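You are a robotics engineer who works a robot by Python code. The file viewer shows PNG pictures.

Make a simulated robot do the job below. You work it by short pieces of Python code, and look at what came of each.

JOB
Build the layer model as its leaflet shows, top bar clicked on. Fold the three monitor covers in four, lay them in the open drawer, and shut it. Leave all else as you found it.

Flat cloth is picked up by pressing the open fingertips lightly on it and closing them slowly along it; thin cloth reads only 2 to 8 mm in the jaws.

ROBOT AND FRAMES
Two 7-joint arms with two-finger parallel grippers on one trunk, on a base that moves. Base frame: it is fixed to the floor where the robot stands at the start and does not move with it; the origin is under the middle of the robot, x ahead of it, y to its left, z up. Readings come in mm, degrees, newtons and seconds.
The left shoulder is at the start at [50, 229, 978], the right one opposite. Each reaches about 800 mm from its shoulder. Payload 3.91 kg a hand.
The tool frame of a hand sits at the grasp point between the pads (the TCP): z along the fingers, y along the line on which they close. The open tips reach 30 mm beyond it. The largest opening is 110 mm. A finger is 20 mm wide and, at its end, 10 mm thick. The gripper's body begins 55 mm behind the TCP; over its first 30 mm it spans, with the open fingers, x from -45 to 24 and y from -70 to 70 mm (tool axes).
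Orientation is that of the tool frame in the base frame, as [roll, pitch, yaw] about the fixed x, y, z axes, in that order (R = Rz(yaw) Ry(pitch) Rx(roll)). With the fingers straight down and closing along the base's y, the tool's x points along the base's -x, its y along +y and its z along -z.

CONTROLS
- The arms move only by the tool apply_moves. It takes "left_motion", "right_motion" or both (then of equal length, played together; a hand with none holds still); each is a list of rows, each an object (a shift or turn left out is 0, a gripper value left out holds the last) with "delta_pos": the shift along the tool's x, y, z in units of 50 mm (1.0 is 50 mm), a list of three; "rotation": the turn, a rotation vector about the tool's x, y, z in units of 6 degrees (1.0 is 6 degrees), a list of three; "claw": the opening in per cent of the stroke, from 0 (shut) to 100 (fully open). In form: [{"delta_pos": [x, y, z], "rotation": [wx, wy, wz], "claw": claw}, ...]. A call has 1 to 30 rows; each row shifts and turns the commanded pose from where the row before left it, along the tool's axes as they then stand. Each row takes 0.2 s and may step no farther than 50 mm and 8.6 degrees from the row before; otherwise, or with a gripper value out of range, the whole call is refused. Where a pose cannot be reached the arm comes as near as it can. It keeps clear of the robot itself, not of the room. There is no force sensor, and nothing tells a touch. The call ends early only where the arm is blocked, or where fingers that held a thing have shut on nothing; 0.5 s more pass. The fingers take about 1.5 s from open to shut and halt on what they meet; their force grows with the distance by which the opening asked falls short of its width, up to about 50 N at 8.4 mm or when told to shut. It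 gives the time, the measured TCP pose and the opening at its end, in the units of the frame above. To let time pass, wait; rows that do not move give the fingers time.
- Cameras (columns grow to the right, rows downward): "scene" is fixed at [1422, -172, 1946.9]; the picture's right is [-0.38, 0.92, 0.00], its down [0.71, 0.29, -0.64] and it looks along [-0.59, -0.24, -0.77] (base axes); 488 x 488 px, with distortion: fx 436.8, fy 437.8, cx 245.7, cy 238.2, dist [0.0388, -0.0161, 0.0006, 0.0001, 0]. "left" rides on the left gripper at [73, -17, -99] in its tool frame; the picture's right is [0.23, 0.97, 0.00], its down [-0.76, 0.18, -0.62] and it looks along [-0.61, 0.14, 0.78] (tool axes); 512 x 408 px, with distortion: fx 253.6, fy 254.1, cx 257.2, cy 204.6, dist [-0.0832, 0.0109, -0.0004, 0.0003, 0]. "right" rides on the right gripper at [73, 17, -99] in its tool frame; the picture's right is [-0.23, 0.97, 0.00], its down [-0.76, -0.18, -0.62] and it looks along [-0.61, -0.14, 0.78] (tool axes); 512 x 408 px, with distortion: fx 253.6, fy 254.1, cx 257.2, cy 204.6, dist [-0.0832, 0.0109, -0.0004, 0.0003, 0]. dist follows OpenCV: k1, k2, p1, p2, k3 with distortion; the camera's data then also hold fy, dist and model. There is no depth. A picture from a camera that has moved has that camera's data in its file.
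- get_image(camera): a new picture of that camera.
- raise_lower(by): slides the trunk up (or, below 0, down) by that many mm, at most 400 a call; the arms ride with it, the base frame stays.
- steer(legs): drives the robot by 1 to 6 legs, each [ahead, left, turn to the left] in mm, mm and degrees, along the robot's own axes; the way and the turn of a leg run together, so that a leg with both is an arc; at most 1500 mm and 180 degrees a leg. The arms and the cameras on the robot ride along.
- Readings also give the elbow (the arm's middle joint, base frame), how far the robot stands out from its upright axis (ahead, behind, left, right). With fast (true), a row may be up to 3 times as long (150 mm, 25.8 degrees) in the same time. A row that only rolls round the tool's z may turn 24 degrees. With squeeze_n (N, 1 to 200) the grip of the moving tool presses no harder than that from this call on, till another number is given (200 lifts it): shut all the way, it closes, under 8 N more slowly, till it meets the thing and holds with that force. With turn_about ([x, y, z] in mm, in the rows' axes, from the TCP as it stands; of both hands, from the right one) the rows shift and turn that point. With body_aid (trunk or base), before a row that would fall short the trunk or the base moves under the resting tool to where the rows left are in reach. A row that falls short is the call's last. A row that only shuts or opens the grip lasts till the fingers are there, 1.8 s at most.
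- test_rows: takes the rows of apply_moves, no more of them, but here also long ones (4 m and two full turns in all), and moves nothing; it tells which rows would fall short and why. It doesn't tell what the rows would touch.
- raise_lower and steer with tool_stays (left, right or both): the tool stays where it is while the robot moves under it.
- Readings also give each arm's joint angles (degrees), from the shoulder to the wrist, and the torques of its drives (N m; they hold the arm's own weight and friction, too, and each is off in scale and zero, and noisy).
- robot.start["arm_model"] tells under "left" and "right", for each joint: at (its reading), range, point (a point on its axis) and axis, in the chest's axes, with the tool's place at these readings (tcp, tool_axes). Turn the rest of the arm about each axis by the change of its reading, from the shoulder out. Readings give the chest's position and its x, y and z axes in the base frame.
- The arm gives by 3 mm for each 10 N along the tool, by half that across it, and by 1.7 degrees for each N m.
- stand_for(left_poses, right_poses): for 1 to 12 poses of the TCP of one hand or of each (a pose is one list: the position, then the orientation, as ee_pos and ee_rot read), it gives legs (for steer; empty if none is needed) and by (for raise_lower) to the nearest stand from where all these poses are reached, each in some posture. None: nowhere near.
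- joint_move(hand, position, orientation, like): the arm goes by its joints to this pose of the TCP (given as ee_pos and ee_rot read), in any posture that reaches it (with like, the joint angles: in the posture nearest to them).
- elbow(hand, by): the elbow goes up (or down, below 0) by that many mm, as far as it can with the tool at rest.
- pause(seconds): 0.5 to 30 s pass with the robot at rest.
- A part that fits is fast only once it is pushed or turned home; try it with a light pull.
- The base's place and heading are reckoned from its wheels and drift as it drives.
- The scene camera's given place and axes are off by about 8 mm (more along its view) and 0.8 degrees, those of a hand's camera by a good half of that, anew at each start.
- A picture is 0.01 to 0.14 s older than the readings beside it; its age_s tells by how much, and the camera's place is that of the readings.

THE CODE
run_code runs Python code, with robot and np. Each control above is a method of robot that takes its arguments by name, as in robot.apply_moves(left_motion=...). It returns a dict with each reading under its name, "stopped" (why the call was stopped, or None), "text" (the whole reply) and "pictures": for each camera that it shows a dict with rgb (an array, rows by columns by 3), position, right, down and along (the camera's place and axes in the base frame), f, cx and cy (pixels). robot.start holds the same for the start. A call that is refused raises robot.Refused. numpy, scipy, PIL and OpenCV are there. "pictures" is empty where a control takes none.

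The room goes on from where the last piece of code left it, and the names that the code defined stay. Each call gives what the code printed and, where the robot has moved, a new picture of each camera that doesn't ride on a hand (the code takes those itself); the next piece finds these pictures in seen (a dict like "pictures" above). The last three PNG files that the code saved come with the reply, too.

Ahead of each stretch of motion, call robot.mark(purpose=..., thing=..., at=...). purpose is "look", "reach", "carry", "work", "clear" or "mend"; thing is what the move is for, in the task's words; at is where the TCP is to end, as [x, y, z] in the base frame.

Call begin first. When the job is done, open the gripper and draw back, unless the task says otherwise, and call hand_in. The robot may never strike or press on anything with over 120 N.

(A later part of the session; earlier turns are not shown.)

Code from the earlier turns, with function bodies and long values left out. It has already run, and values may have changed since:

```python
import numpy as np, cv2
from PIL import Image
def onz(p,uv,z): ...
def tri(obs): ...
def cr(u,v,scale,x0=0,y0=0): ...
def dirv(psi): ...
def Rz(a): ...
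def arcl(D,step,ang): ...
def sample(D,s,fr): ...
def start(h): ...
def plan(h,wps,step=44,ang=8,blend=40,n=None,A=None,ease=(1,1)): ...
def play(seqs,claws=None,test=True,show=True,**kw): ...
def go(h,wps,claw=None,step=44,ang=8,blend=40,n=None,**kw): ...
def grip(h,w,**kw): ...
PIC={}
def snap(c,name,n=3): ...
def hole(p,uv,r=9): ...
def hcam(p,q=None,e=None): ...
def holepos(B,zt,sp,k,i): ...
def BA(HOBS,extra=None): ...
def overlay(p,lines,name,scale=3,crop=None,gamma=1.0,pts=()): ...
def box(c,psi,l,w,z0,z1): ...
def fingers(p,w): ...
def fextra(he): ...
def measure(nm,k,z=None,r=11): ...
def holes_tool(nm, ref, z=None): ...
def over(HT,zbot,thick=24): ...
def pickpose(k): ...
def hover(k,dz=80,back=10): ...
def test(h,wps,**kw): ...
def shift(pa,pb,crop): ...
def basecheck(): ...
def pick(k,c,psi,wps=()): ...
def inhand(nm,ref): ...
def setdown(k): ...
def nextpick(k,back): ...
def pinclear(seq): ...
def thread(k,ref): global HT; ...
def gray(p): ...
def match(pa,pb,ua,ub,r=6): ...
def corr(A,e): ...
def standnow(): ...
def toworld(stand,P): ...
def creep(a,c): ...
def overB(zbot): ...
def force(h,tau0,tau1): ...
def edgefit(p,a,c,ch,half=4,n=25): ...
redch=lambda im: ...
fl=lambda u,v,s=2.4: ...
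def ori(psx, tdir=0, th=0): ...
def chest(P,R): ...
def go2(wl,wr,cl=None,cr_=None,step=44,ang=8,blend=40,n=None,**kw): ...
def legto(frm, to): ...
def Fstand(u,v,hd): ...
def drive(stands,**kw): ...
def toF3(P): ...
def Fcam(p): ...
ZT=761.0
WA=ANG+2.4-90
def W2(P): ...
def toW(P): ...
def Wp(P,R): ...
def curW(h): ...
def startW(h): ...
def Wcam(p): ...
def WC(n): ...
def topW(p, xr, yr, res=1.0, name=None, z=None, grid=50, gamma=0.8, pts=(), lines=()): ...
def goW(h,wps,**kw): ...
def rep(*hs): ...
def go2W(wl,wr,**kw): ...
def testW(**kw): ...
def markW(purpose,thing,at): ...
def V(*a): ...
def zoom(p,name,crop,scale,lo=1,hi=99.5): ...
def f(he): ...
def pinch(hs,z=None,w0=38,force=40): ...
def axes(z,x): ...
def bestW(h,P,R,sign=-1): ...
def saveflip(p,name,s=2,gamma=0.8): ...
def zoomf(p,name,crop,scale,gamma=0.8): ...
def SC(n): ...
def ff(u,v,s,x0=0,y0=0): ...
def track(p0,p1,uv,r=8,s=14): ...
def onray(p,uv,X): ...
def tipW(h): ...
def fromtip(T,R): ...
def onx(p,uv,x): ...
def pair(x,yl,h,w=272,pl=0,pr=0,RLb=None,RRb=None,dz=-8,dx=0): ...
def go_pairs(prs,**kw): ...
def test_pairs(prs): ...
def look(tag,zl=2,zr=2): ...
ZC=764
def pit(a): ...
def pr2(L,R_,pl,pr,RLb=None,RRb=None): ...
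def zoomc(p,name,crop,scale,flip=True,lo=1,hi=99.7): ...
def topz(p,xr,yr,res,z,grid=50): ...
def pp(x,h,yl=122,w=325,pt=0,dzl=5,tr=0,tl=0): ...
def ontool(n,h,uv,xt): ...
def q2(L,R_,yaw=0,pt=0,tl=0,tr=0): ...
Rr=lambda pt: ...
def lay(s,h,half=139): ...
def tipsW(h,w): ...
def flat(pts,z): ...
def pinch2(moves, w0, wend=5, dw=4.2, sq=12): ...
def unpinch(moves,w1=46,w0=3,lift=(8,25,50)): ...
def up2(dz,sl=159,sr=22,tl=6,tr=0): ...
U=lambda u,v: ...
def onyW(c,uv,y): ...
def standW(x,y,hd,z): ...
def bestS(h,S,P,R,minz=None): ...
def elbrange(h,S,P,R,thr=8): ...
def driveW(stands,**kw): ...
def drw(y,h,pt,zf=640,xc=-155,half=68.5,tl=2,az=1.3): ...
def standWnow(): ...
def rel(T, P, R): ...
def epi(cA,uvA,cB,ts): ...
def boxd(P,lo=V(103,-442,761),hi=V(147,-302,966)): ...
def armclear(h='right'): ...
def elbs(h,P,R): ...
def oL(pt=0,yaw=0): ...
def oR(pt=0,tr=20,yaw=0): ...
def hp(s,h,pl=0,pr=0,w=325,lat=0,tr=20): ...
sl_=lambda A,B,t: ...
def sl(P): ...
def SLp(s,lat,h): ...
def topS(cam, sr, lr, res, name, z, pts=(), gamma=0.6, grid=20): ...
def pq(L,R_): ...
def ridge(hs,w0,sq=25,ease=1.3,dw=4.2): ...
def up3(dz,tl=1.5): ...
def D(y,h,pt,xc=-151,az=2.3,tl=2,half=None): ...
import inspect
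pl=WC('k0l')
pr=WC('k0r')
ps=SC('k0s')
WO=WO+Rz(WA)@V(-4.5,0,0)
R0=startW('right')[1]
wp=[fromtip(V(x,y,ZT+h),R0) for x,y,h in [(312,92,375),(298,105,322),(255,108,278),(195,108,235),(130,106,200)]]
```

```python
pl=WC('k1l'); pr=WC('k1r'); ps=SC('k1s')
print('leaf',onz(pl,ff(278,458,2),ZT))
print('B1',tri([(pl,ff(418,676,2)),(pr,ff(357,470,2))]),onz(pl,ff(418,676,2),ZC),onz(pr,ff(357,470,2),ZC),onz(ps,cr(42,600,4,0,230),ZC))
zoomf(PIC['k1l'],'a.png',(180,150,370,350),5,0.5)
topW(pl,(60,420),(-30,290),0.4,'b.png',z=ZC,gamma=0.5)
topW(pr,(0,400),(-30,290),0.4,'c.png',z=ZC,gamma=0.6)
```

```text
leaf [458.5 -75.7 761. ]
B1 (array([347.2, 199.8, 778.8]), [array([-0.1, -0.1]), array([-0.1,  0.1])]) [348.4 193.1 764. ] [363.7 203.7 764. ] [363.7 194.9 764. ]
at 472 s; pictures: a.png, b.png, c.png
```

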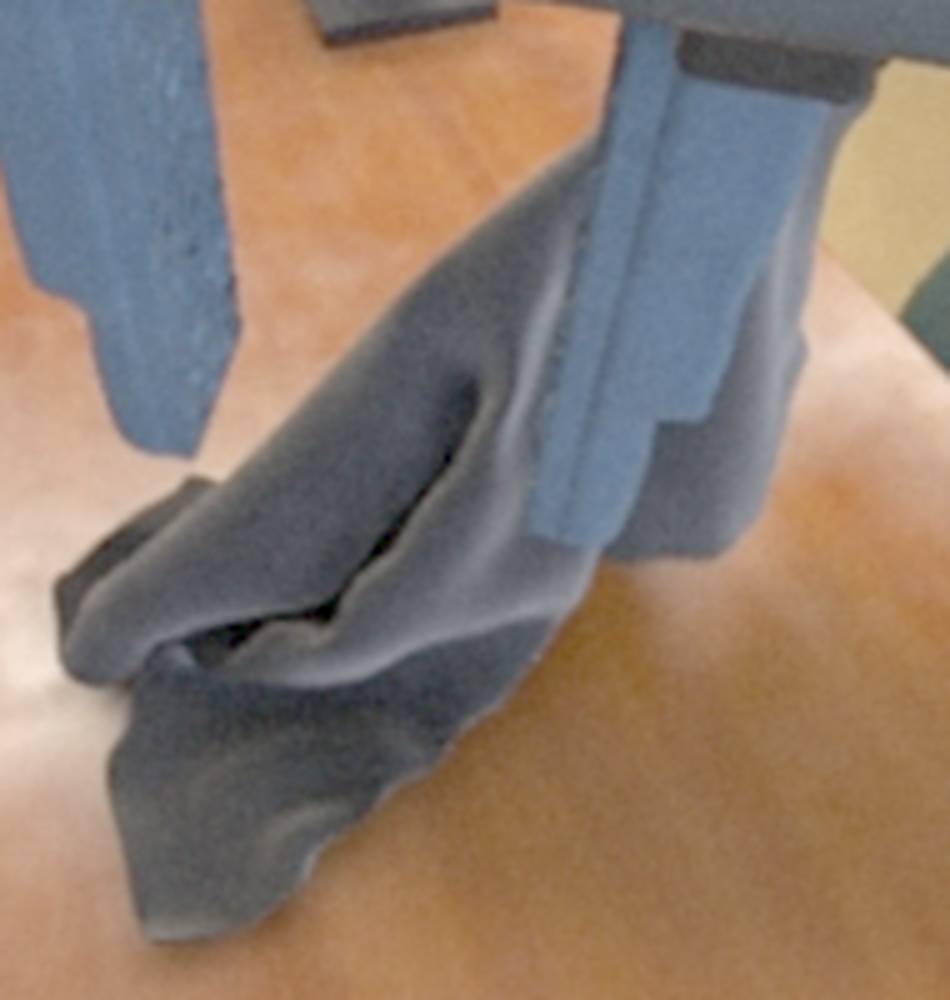

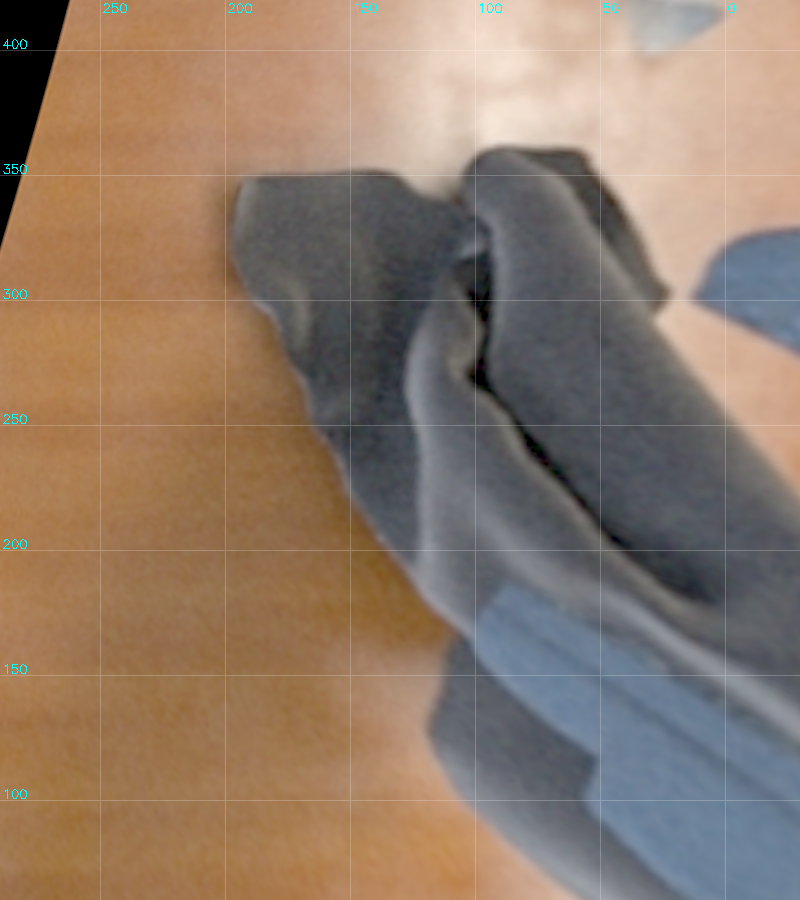

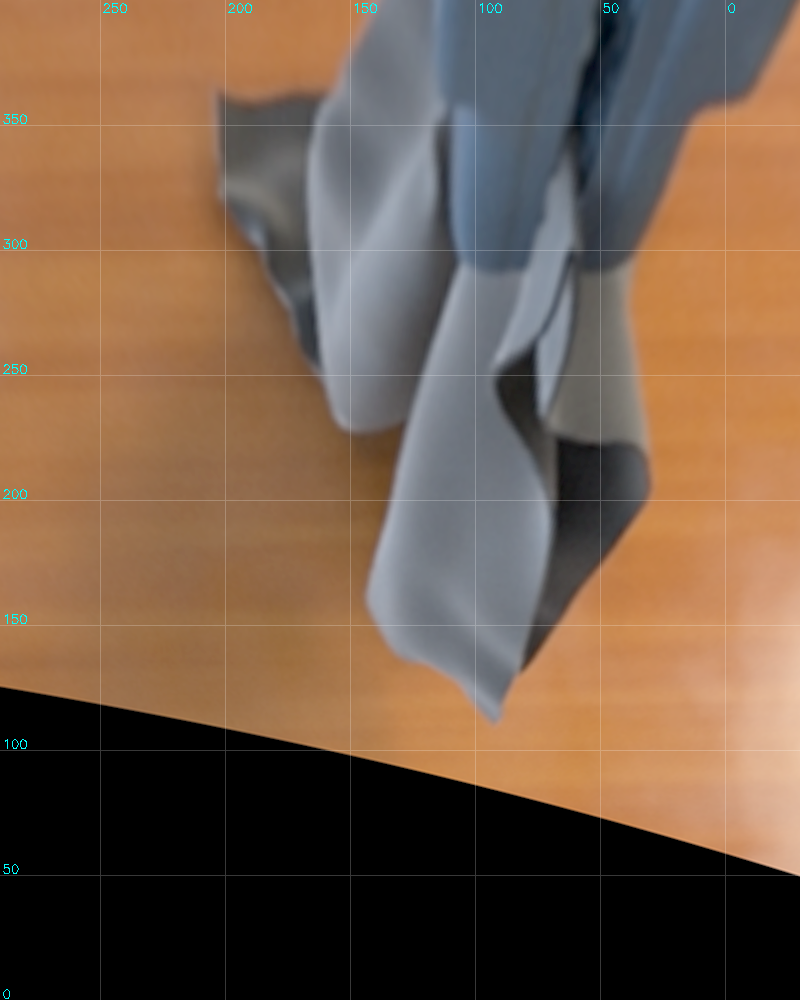

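```python
markW('reach','dark monitor cover',V(327,172,796))
goW('left',[(V(312,205,950),ori(54,-100,4)),(V(327,174,862),ori(50))])
p=snap('left','k2l',3); pl=WC('k2l')
saveflip(p,'a.png',2,0.6)
topW(pl,(180,420),(-10,250),0.3,'b.png',z=ZC+4,gamma=0.5,grid=20)
```

```text
t 474.0 left W [327.5 174.2 862.1] err [0.5 0.2 0.1] grip 37.4 q [90, 19, -110, 68, 98, -72, -82]
at 474 s; pictures: scene, a.png, b.png
```

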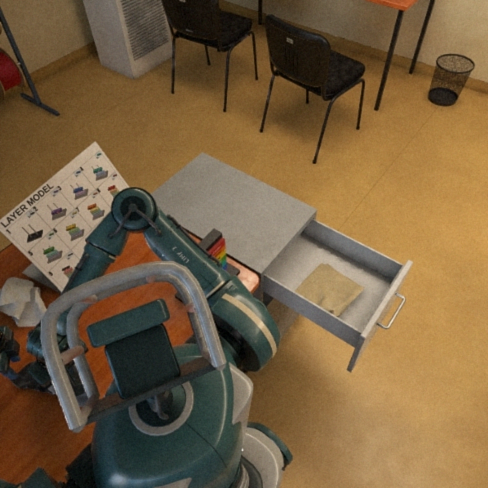

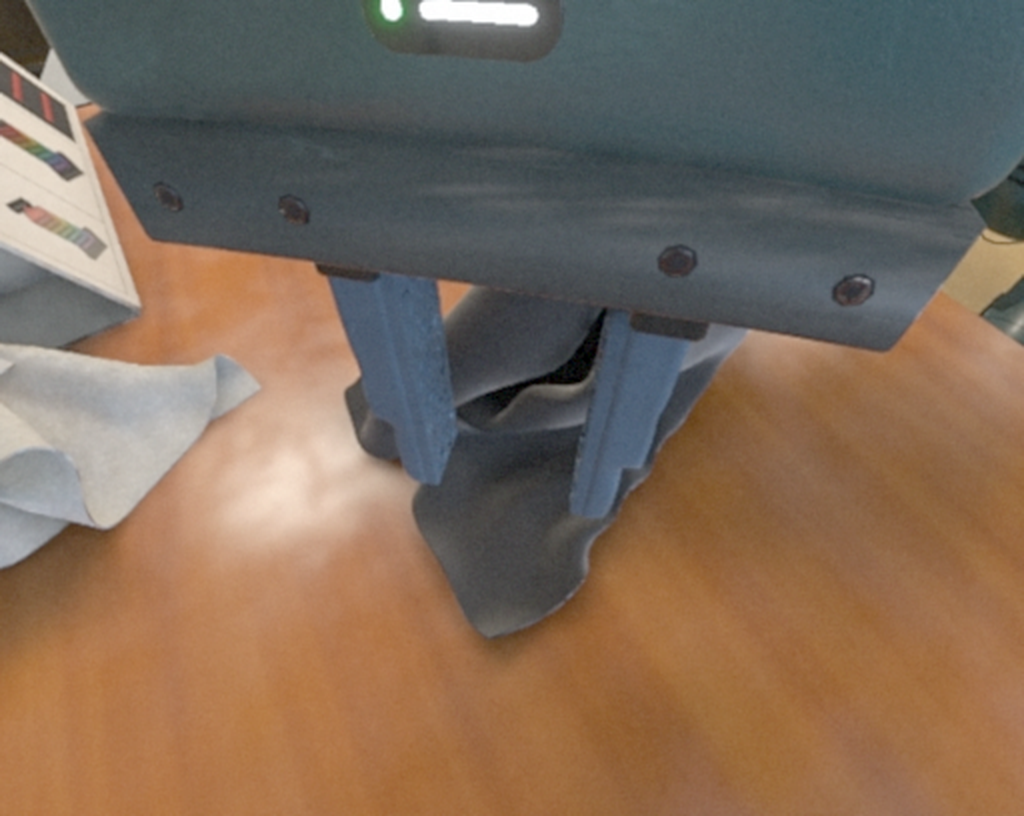

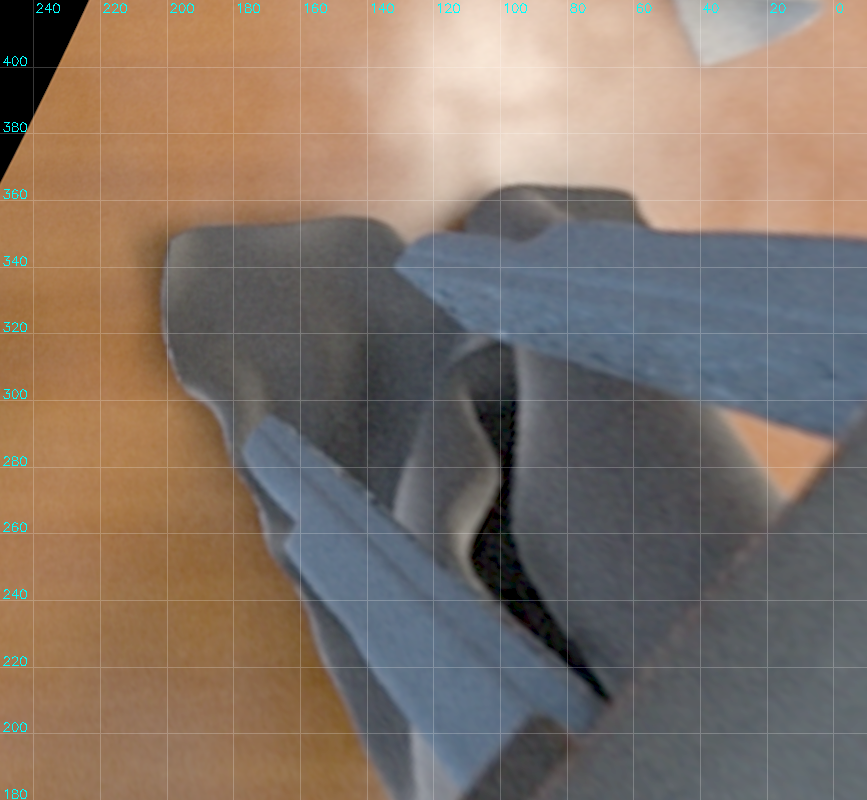

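```python
goW('left',[(V(326.5,173.5,812),ori(50)),(V(326.5,173.5,799),ori(50)),(V(326.5,173.5,793.2),ori(50))])
```

```text
t 475.4 left W [327.1 174.1 795.9] err [0.6 0.6 2.7] grip 37.4 q [82, 16, -110, 62, 94, -67, -84]
at 476 s; pictures: scene
```

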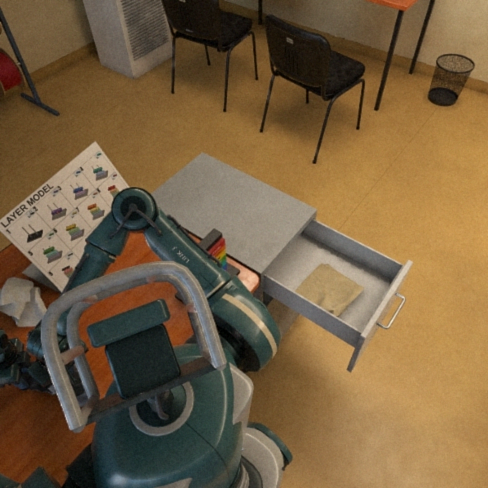

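```python
markW('mend','dark monitor cover',V(327,174,796))
pinch2({'left':None},37,sq=12)
p=snap('left','k3l',2); saveflip(p,'a.png',2,0.6)
```

```text
t 480.2 left W [327.4 173.8 795.9] err [0.9 0.3 2.7] grip 2.6 q [83, 16, -111, 62, 95, -66, -84]
at 480 s; pictures: scene, a.png
```

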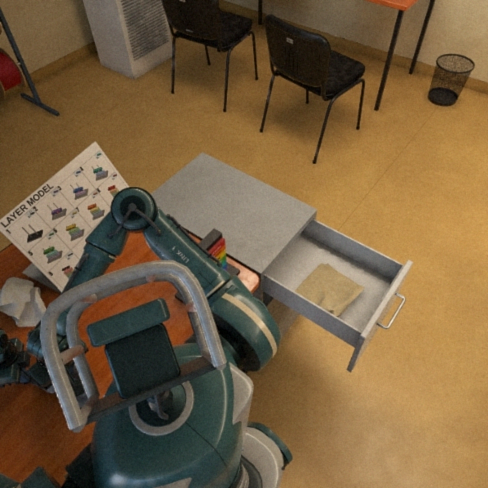

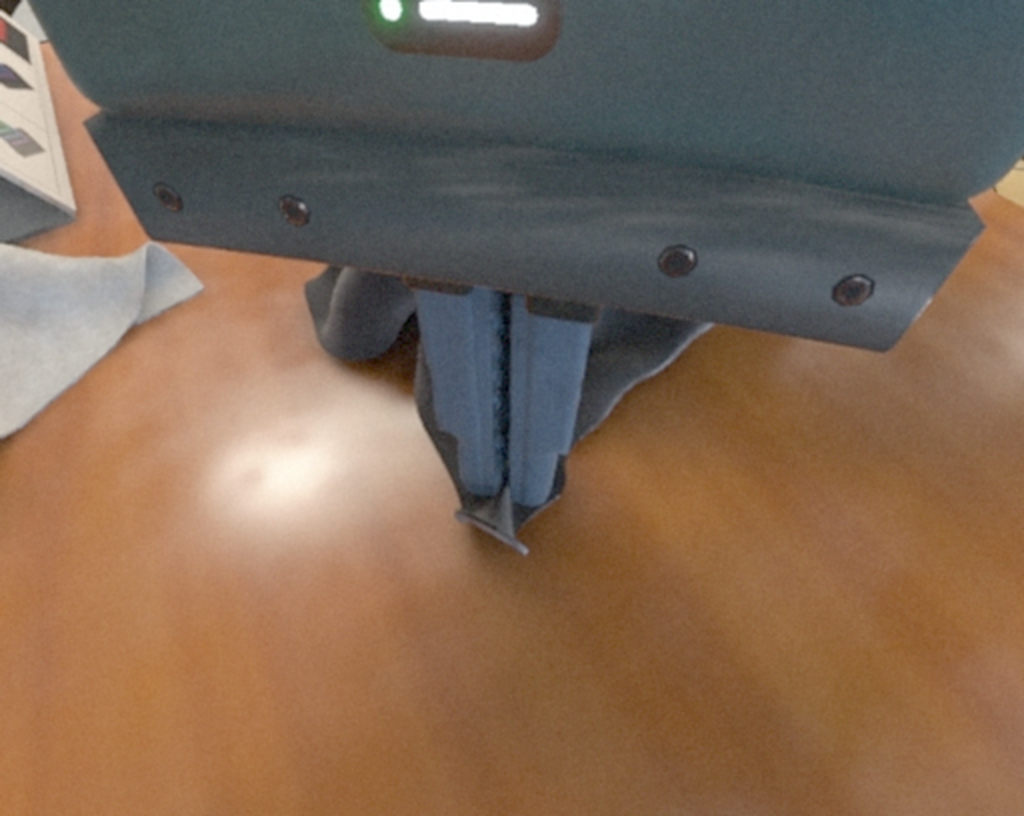

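```python
R0=startW('right')[1]
prs=[(fromtip(V(*L),ori(ps)),fromtip(V(*R_),R0)) for L,ps,R_ in [((326,182,790),50,(122,108,958)),((325,250,812),50,(120,130,935)),((322,335,815),48,(115,165,900))]]
markW('mend','dark monitor cover',prs[-1][0][0])
go_pairs(prs,squeeze_n=20)
look('k4')
```

```text
t 482.0 left W [322.6 335.4 845.3] err [0.6 0.4 0.3] grip 2.2 q [90, 39, -112, 73, 97, -69, -99]
t 482.0 right W [107.7 164.3 928.9] err [-0.  -0.7 -0.2] grip 3.0 q [115, -11, -115, 103, 95, -61, 110]
at 482 s; pictures: scene, a.png, b.png, c.png
```

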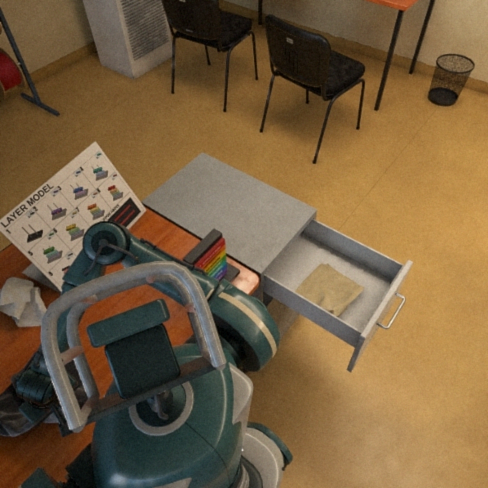

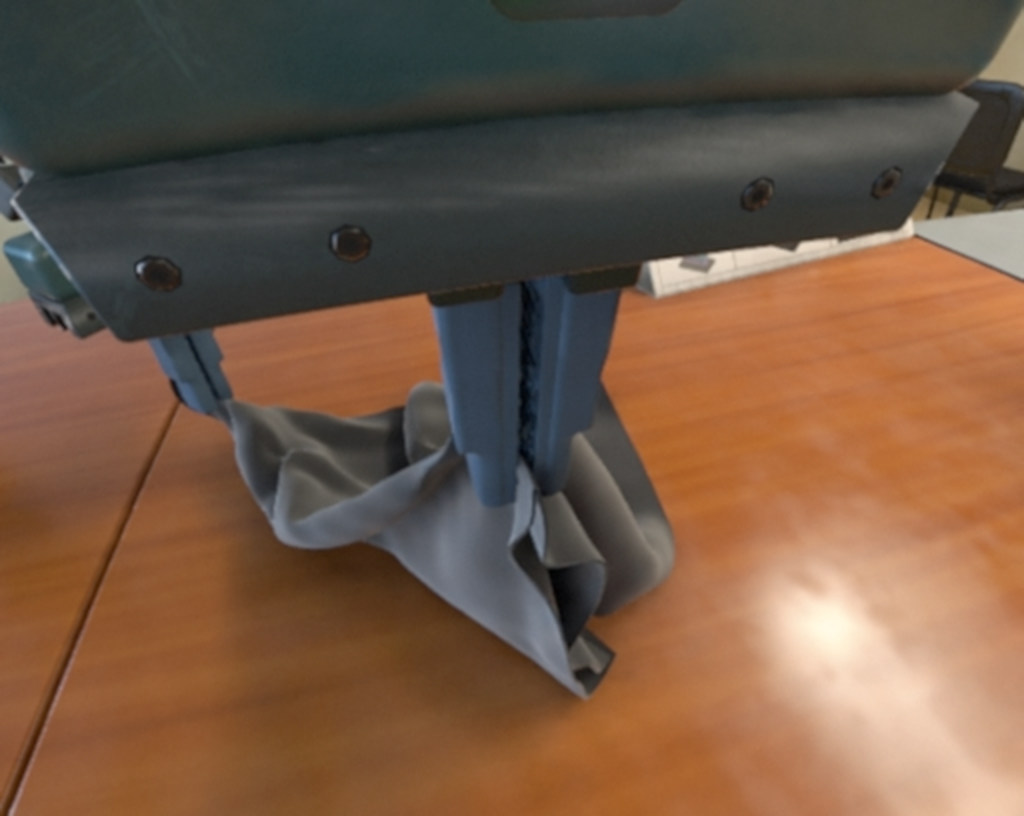

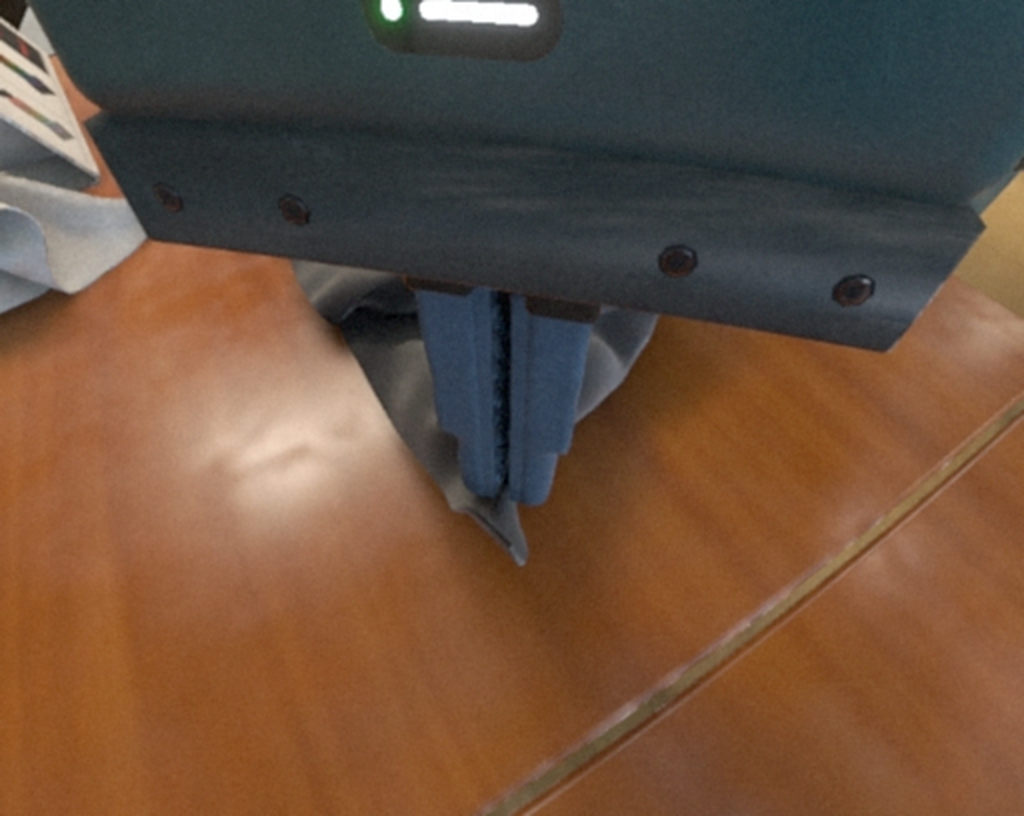

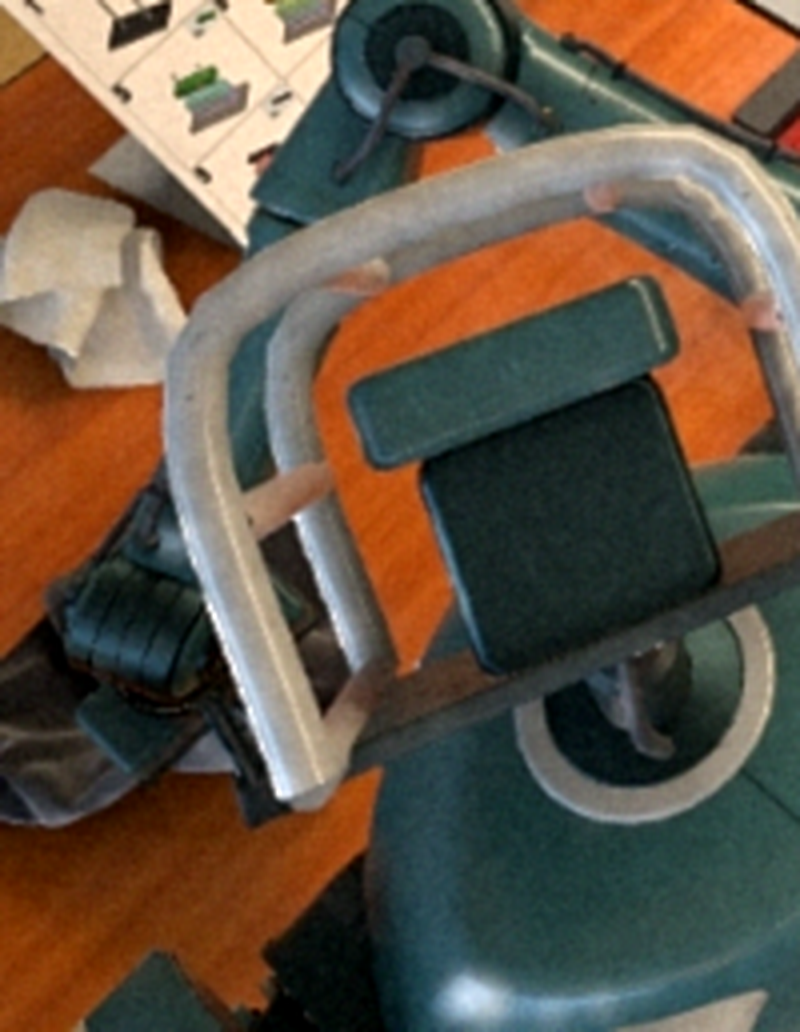

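```python
R0=startW('right')[1]
markW('mend','dark monitor cover',V(80,165,860))
goW('right',[fromtip(V(98,165,865),R0),fromtip(V(80,165,825),R0)])
grip('right',37,show=False)
wp=[fromtip(V(78,165,880),R0),(V(140,140,950),ori(220,0,6)),(V(240,95,945),ori(275)),(V(310,75,905),ori(320))]
print(testW(right=wp))
markW('reach','dark monitor cover',V(310,75,905))
goW('right',wp)
print(armclear('right'))
p=snap('right','k5r',3); pr=WC('k5r'); saveflip(p,'a.png',2,0.7)
topW(pr,(140,420),(-30,290),0.35,'b.png',z=ZC+4,gamma=0.6,grid=20)
```

```text
t 483.2 right W [ 72.7 164.6 854. ] err [-0.  -0.4 -0.1] grip 3.0 q [99, -13, -117, 105, 78, -66, 121]
every row is in reach
t 488.8 right W [309.8  75.  904.4] err [-0.2  0.  -0.6] grip 36.6 q [91, 2, -103, 59, 98, -80, -84]
(array([ 130., -159., 1147.]), 230)
at 489 s; pictures: scene, a.png, b.png
```

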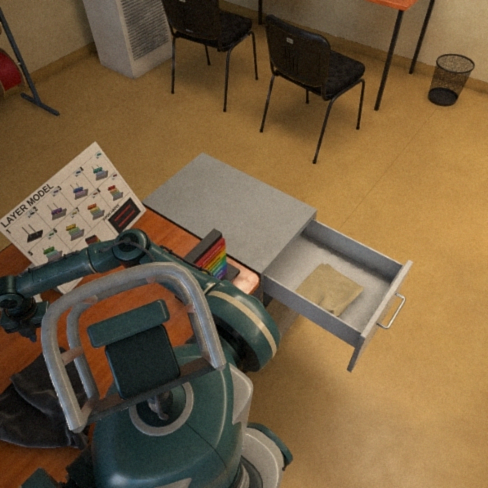

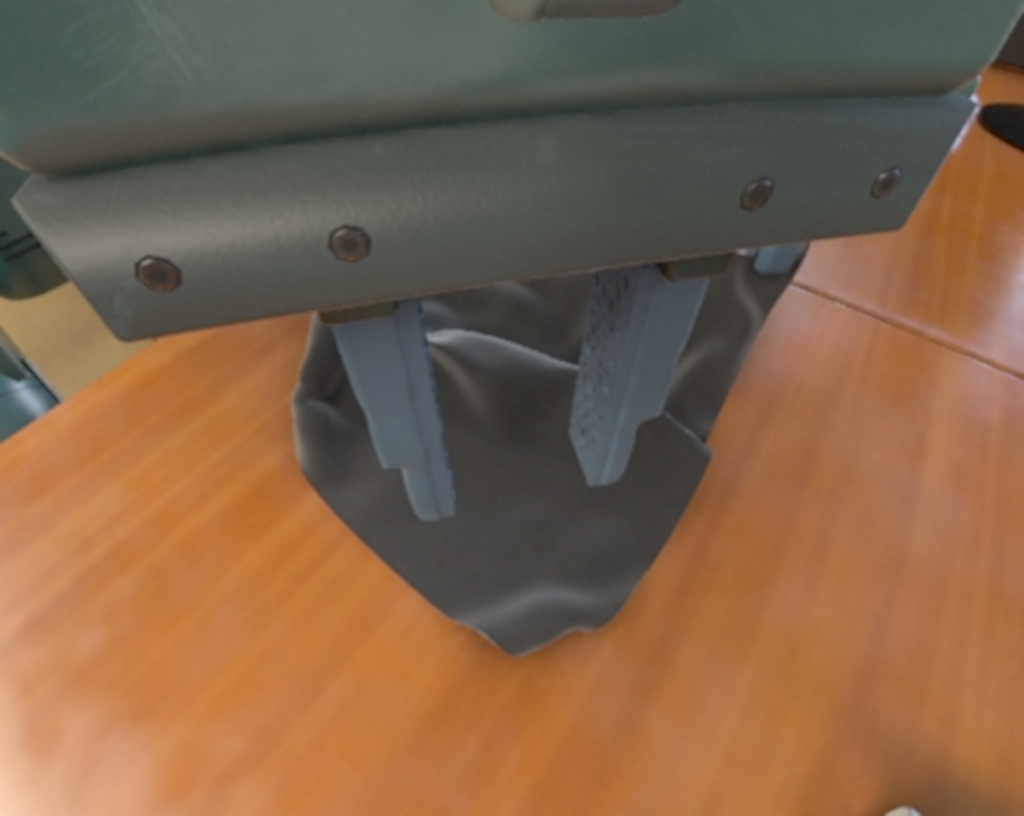

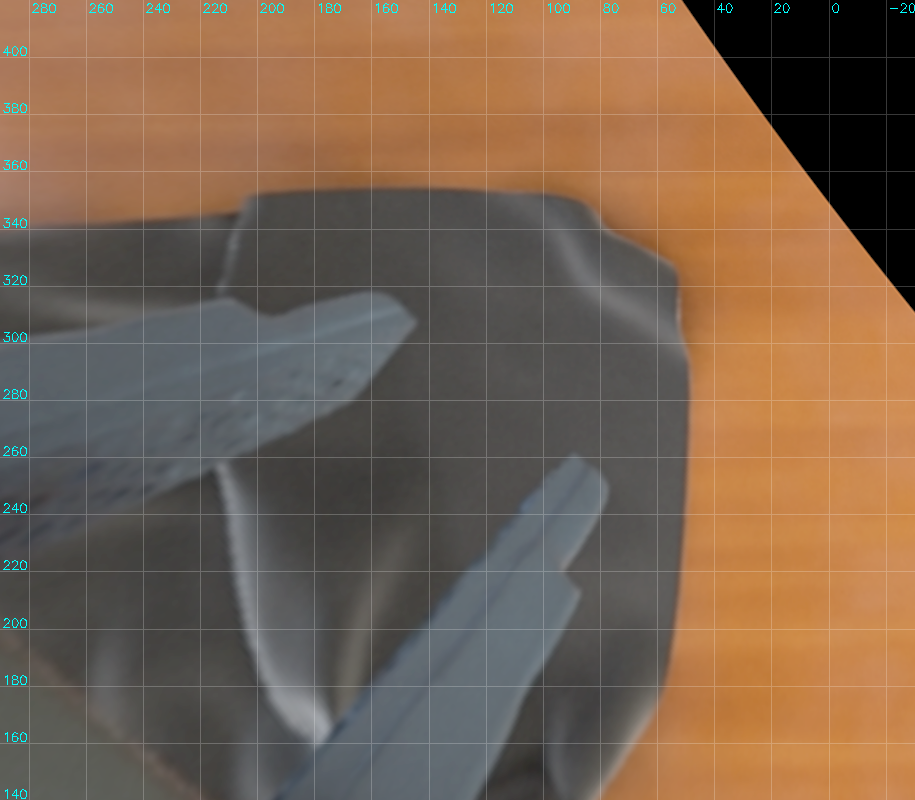

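```python
p=snap('right','k5r',6)
a=p['rgb'][::-1,::-1][255:345,200:340].astype(float)
a=np.clip((a-35)/(150-35),0,1)**0.7
Image.fromarray((a*255).astype(np.uint8)).resize((1120,720),Image.BICUBIC).save('a.png')
```

```text
at 489 s; pictures: a.png
```

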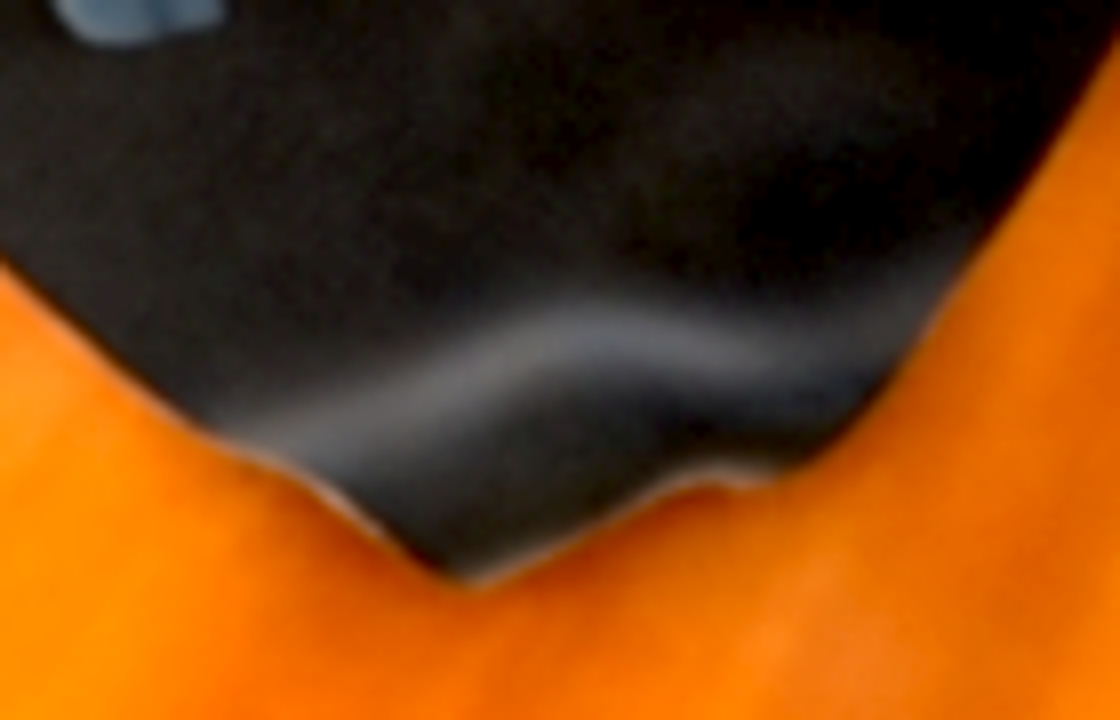

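```python
markW('reach','dark monitor cover',V(322,80,792))
goW('right',[(V(320,80,835),ori(-45))])
p=snap('right','k6r',6); pr=WC('k6r'); saveflip(p,'b.png',2,0.7)
a=p['rgb'][::-1,::-1][225:335,190:340].astype(float)
a=np.clip((a-35)/(170-35),0,1)**0.7
Image.fromarray((a*255).astype(np.uint8)).resize((1050,770),Image.BICUBIC).save('a.png')
topW(pr,(250,390),(10,160),0.18,'c.png',z=ZC,gamma=0.6,grid=20)
```

```text
t 490.1 right W [319.9  80.4 834.9] err [-0.1  0.4 -0.1] grip 36.6 q [84, -3, -106, 49, 96, -73, -83]
at 490 s; pictures: scene, b.png, a.png, c.png
```

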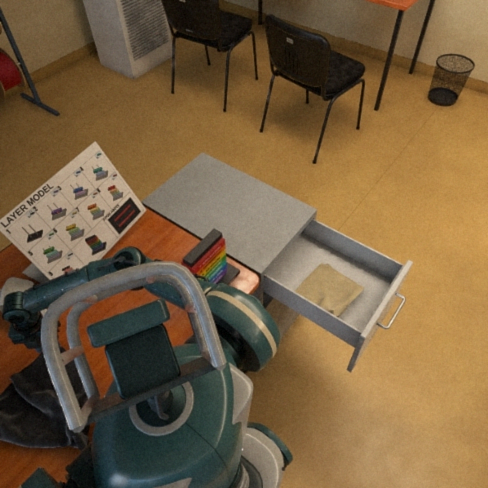

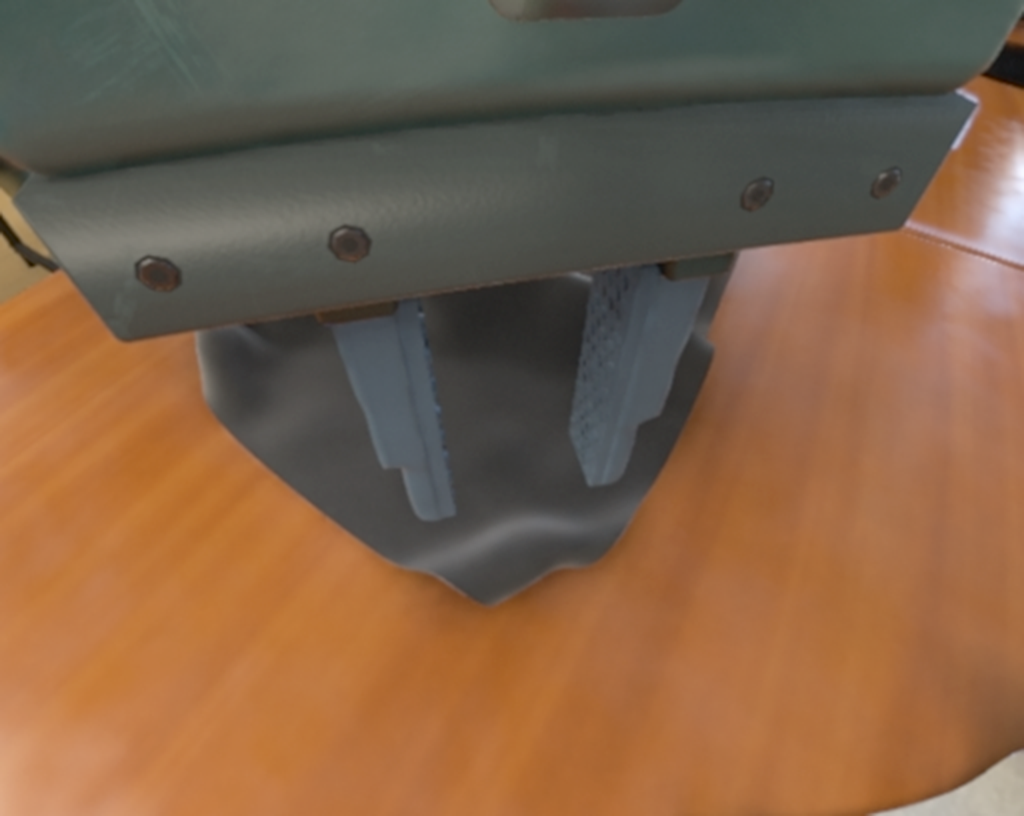

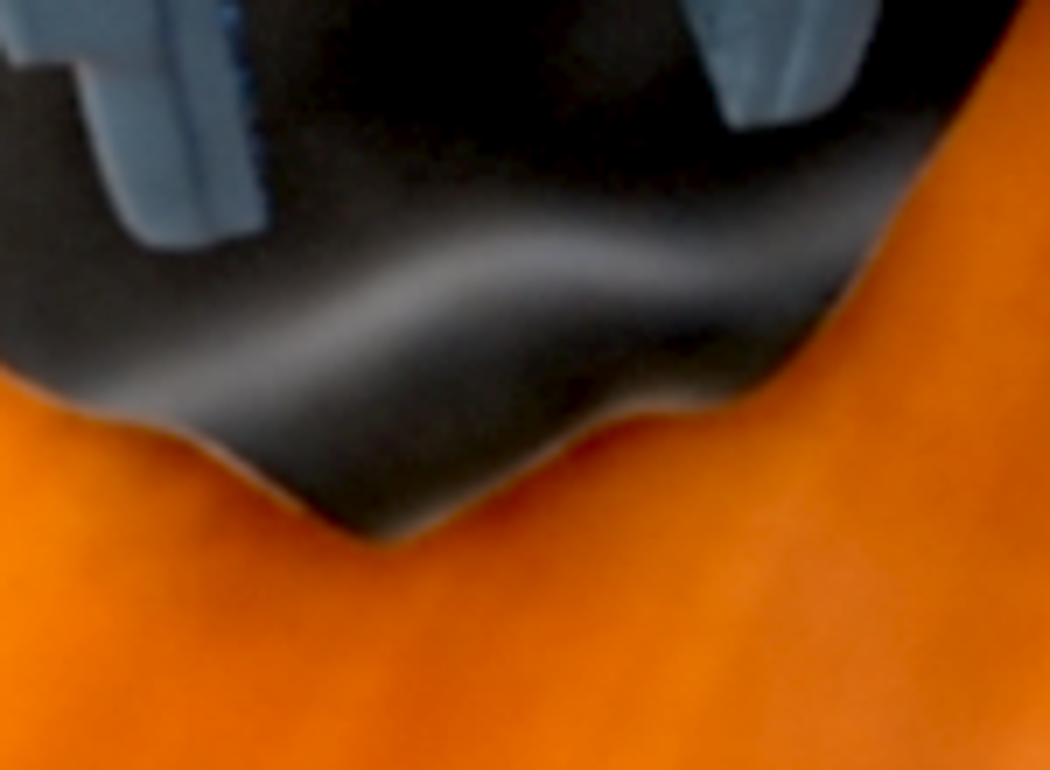

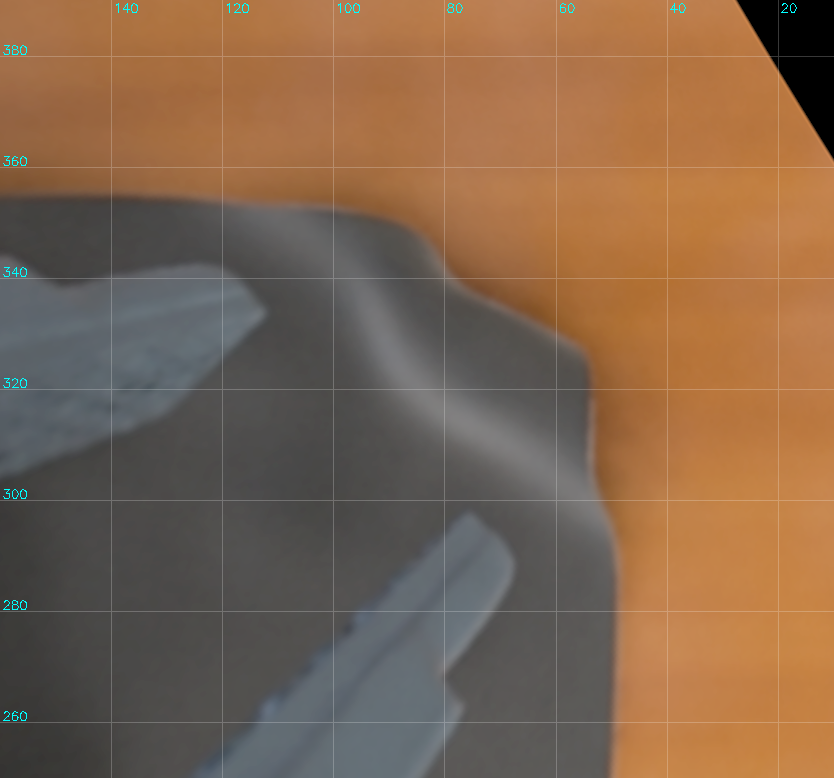

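```python
c=V(322.5,79.5,0)
goW('right',[(c+V(0,0,806),ori(-45)),(c+V(0,0,794),ori(-45)),(c+V(0,0,788.2),ori(-45))])
```

```text
t 491.0 right W [322.4  78.9 790.1] err [-0.1 -0.6  1.9] grip 36.6 q [78, -6, -107, 42, 93, -70, -87]
at 491 s; pictures: scene
```

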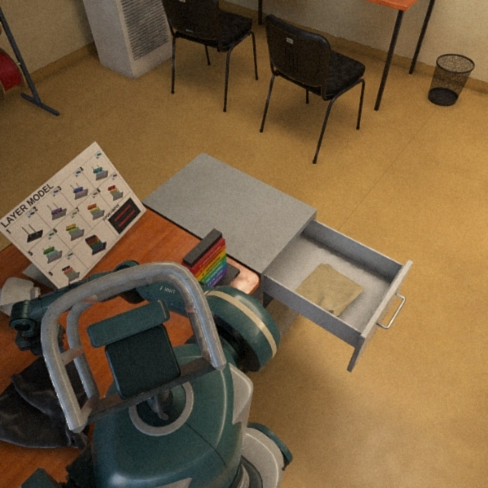

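```python
markW('mend','dark monitor cover',V(322,79,790))
p=snap('right','k7r',2); zoomf(p,'a.png',(170,190,370,330),5,0.6)
P,R=startW('right')
play({'right':[Wp(P+V(0,0,-0.7),R)]*3},{'right':[33,28.5,24]},test=False,show=False,squeeze_n=12); rep('right')
p=snap('right','k8r',2); zoomf(p,'b.png',(170,190,370,330),5,0.6)
```

```text
t 492.3 right W [322.9  79.8 790.1] err [0.4 0.3 2.6] grip 22.6 q [78, -6, -107, 41, 93, -71, -87]
at 492 s; pictures: scene, a.png, b.png
```

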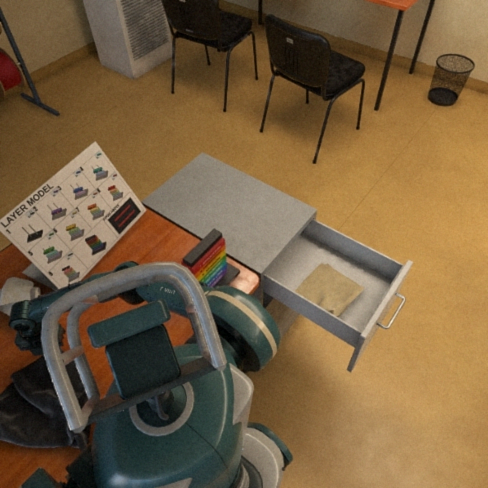

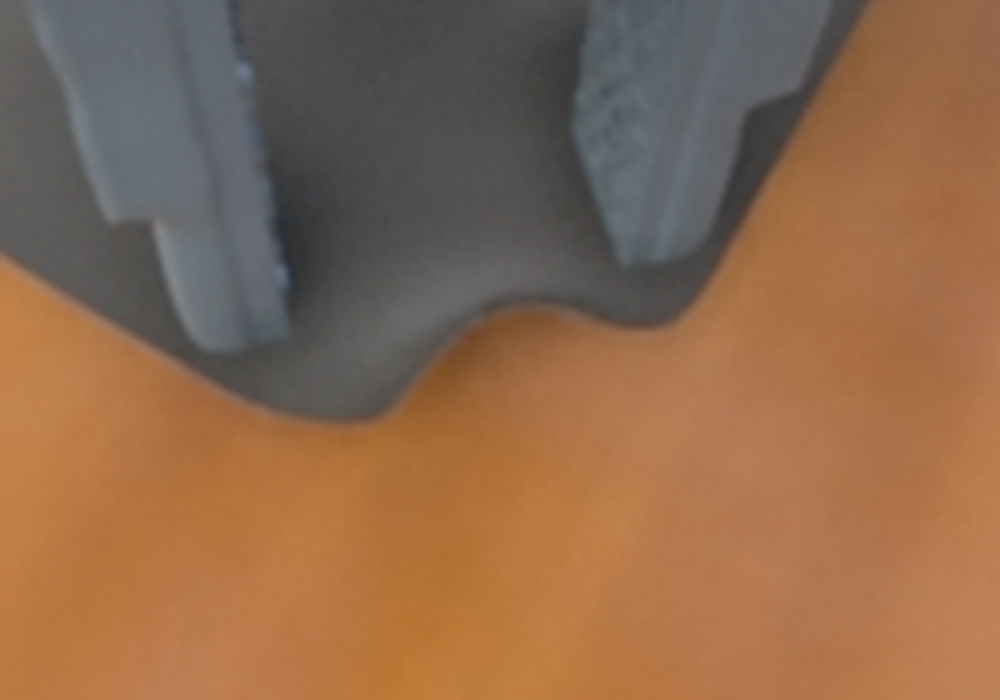

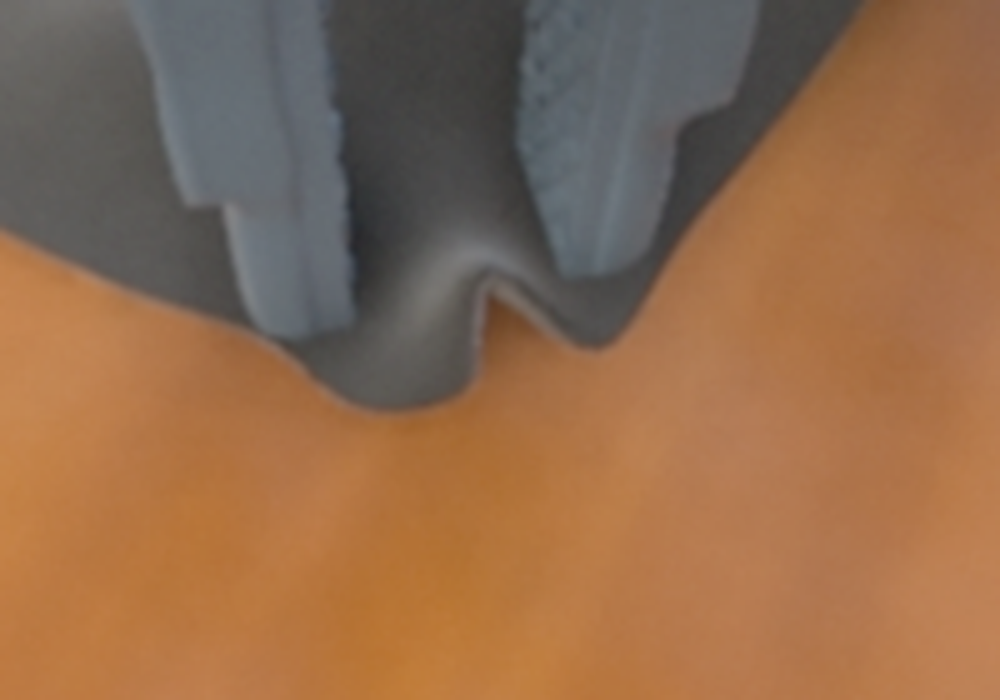

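```python
c=V(322.5,79.5,0); di=dirv(142); Rr=ori(-45)
markW('mend','dark monitor cover',c+di*45+V(0,0,815))
pts=[(0,788.5),(0,800),(16,806),(32,800),(32,789.3),(45,789.3),(60,789.3),(76,789.3),(76,800),(60,815),(48,822)]
seq=[Wp(c+di*s+V(0,0,z),Rr) for s,z in pts]
play({'right':seq},{'right':[37]*len(seq)},show=False); rep('right')
p=snap('right','k9r',3); pr=WC('k9r'); saveflip(p,'a.png',2,0.7)
topW(pr,(220,390),(20,190),0.2,'b.png',z=ZC,gamma=0.6,grid=20)
```

```text
t 495.4 right W [284.5 109.  821.9] err [-0.2 -0.  -0.1] grip 36.6 q [82, -4, -106, 56, 92, -72, -75]
at 495 s; pictures: scene, a.png, b.png
```

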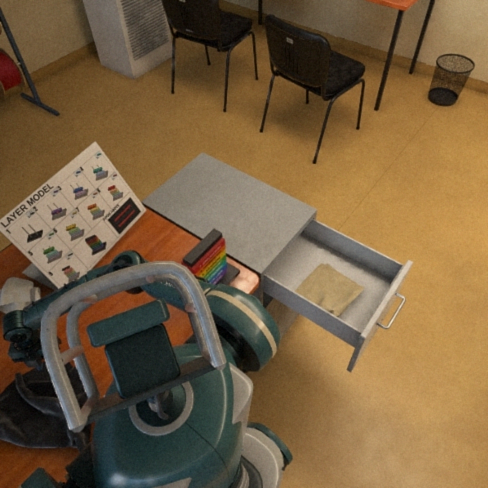

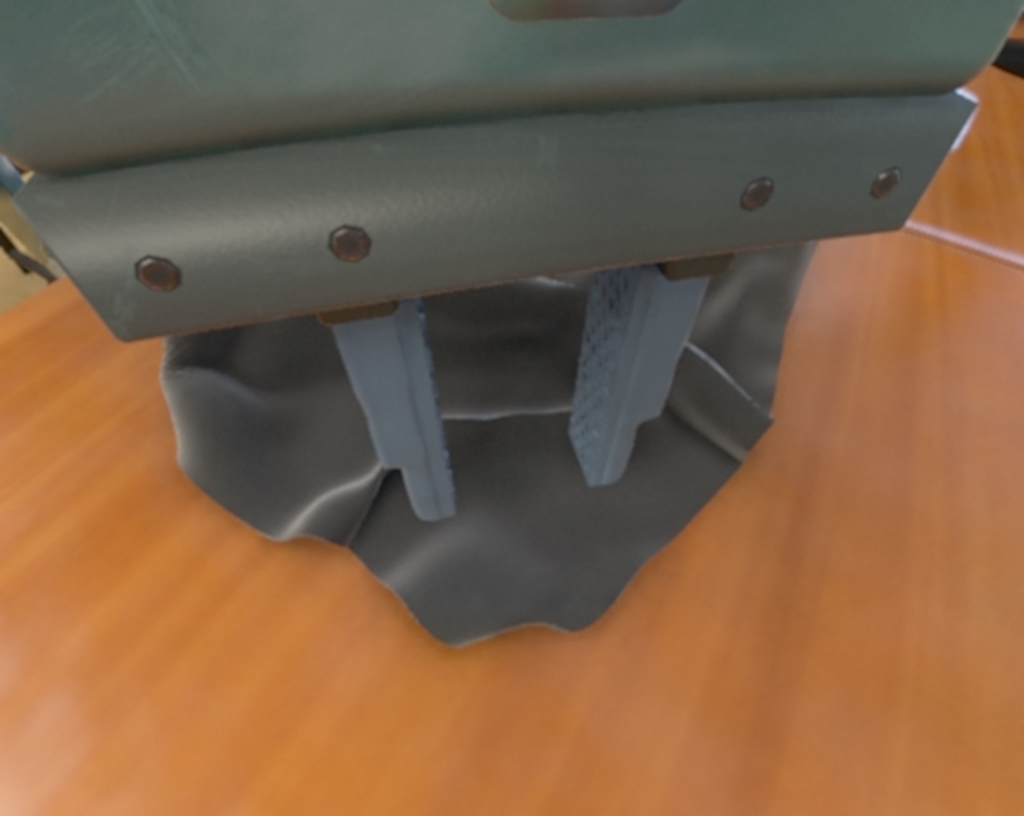

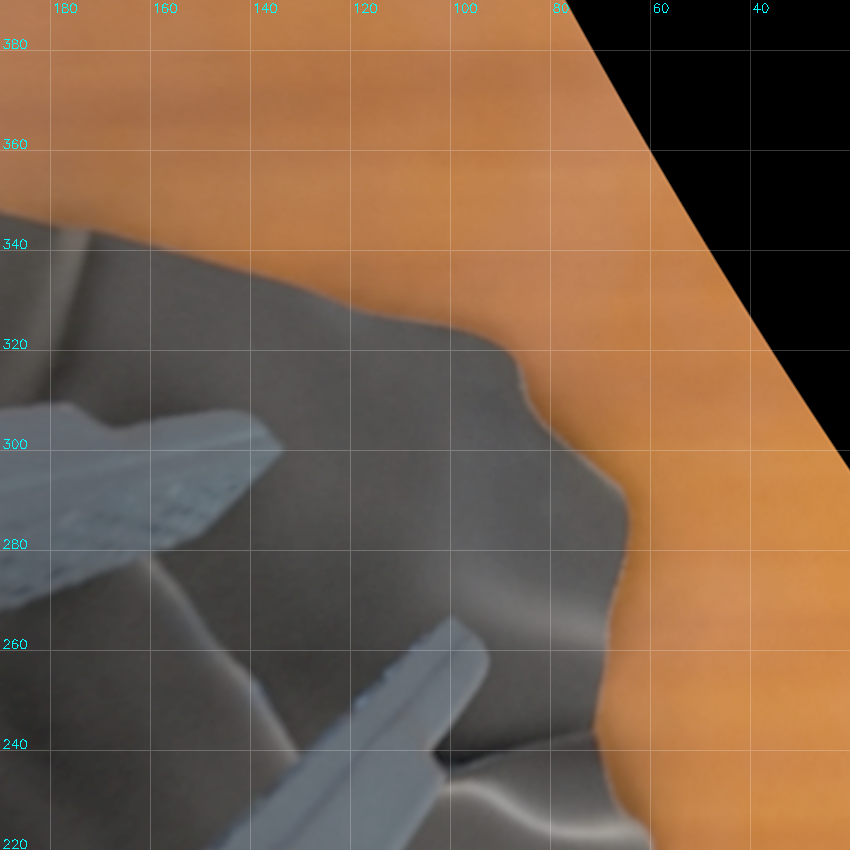

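```python
c=V(285.5,103,0); Rr=ori(-54)
markW('mend','dark monitor cover',c+V(0,0,790))
goW('right',[(c+V(0,0,803),Rr),(c+V(0,0,793),Rr),(c+V(0,0,787.6),Rr)])
pinch2({'right':None},36,sq=12)
goW('right',[(c+V(0,0,800),Rr),(c+V(0,-8,850),Rr)],squeeze_n=20)
p=snap('right','k10r',3); saveflip(p,'a.png',2,0.7); zoomf(p,'b.png',(170,190,370,330),5,0.6)
```

```text
t 496.4 right W [285.3 103.4 790.1] err [-0.2  0.4  2.5] grip 36.6 q [79, -5, -109, 53, 92, -69, -68]
t 505.0 right W [286.2 103.7 789.7] err [0.7 0.7 2.1] grip 0.0 q [79, -5, -109, 52, 92, -70, -68]
t 506.1 right W [285.3  94.9 849.9] err [-0.2 -0.1 -0.1] grip 0.0 q [87, 0, -107, 61, 95, -74, -65]
at 506 s; pictures: scene, a.png, b.png
```

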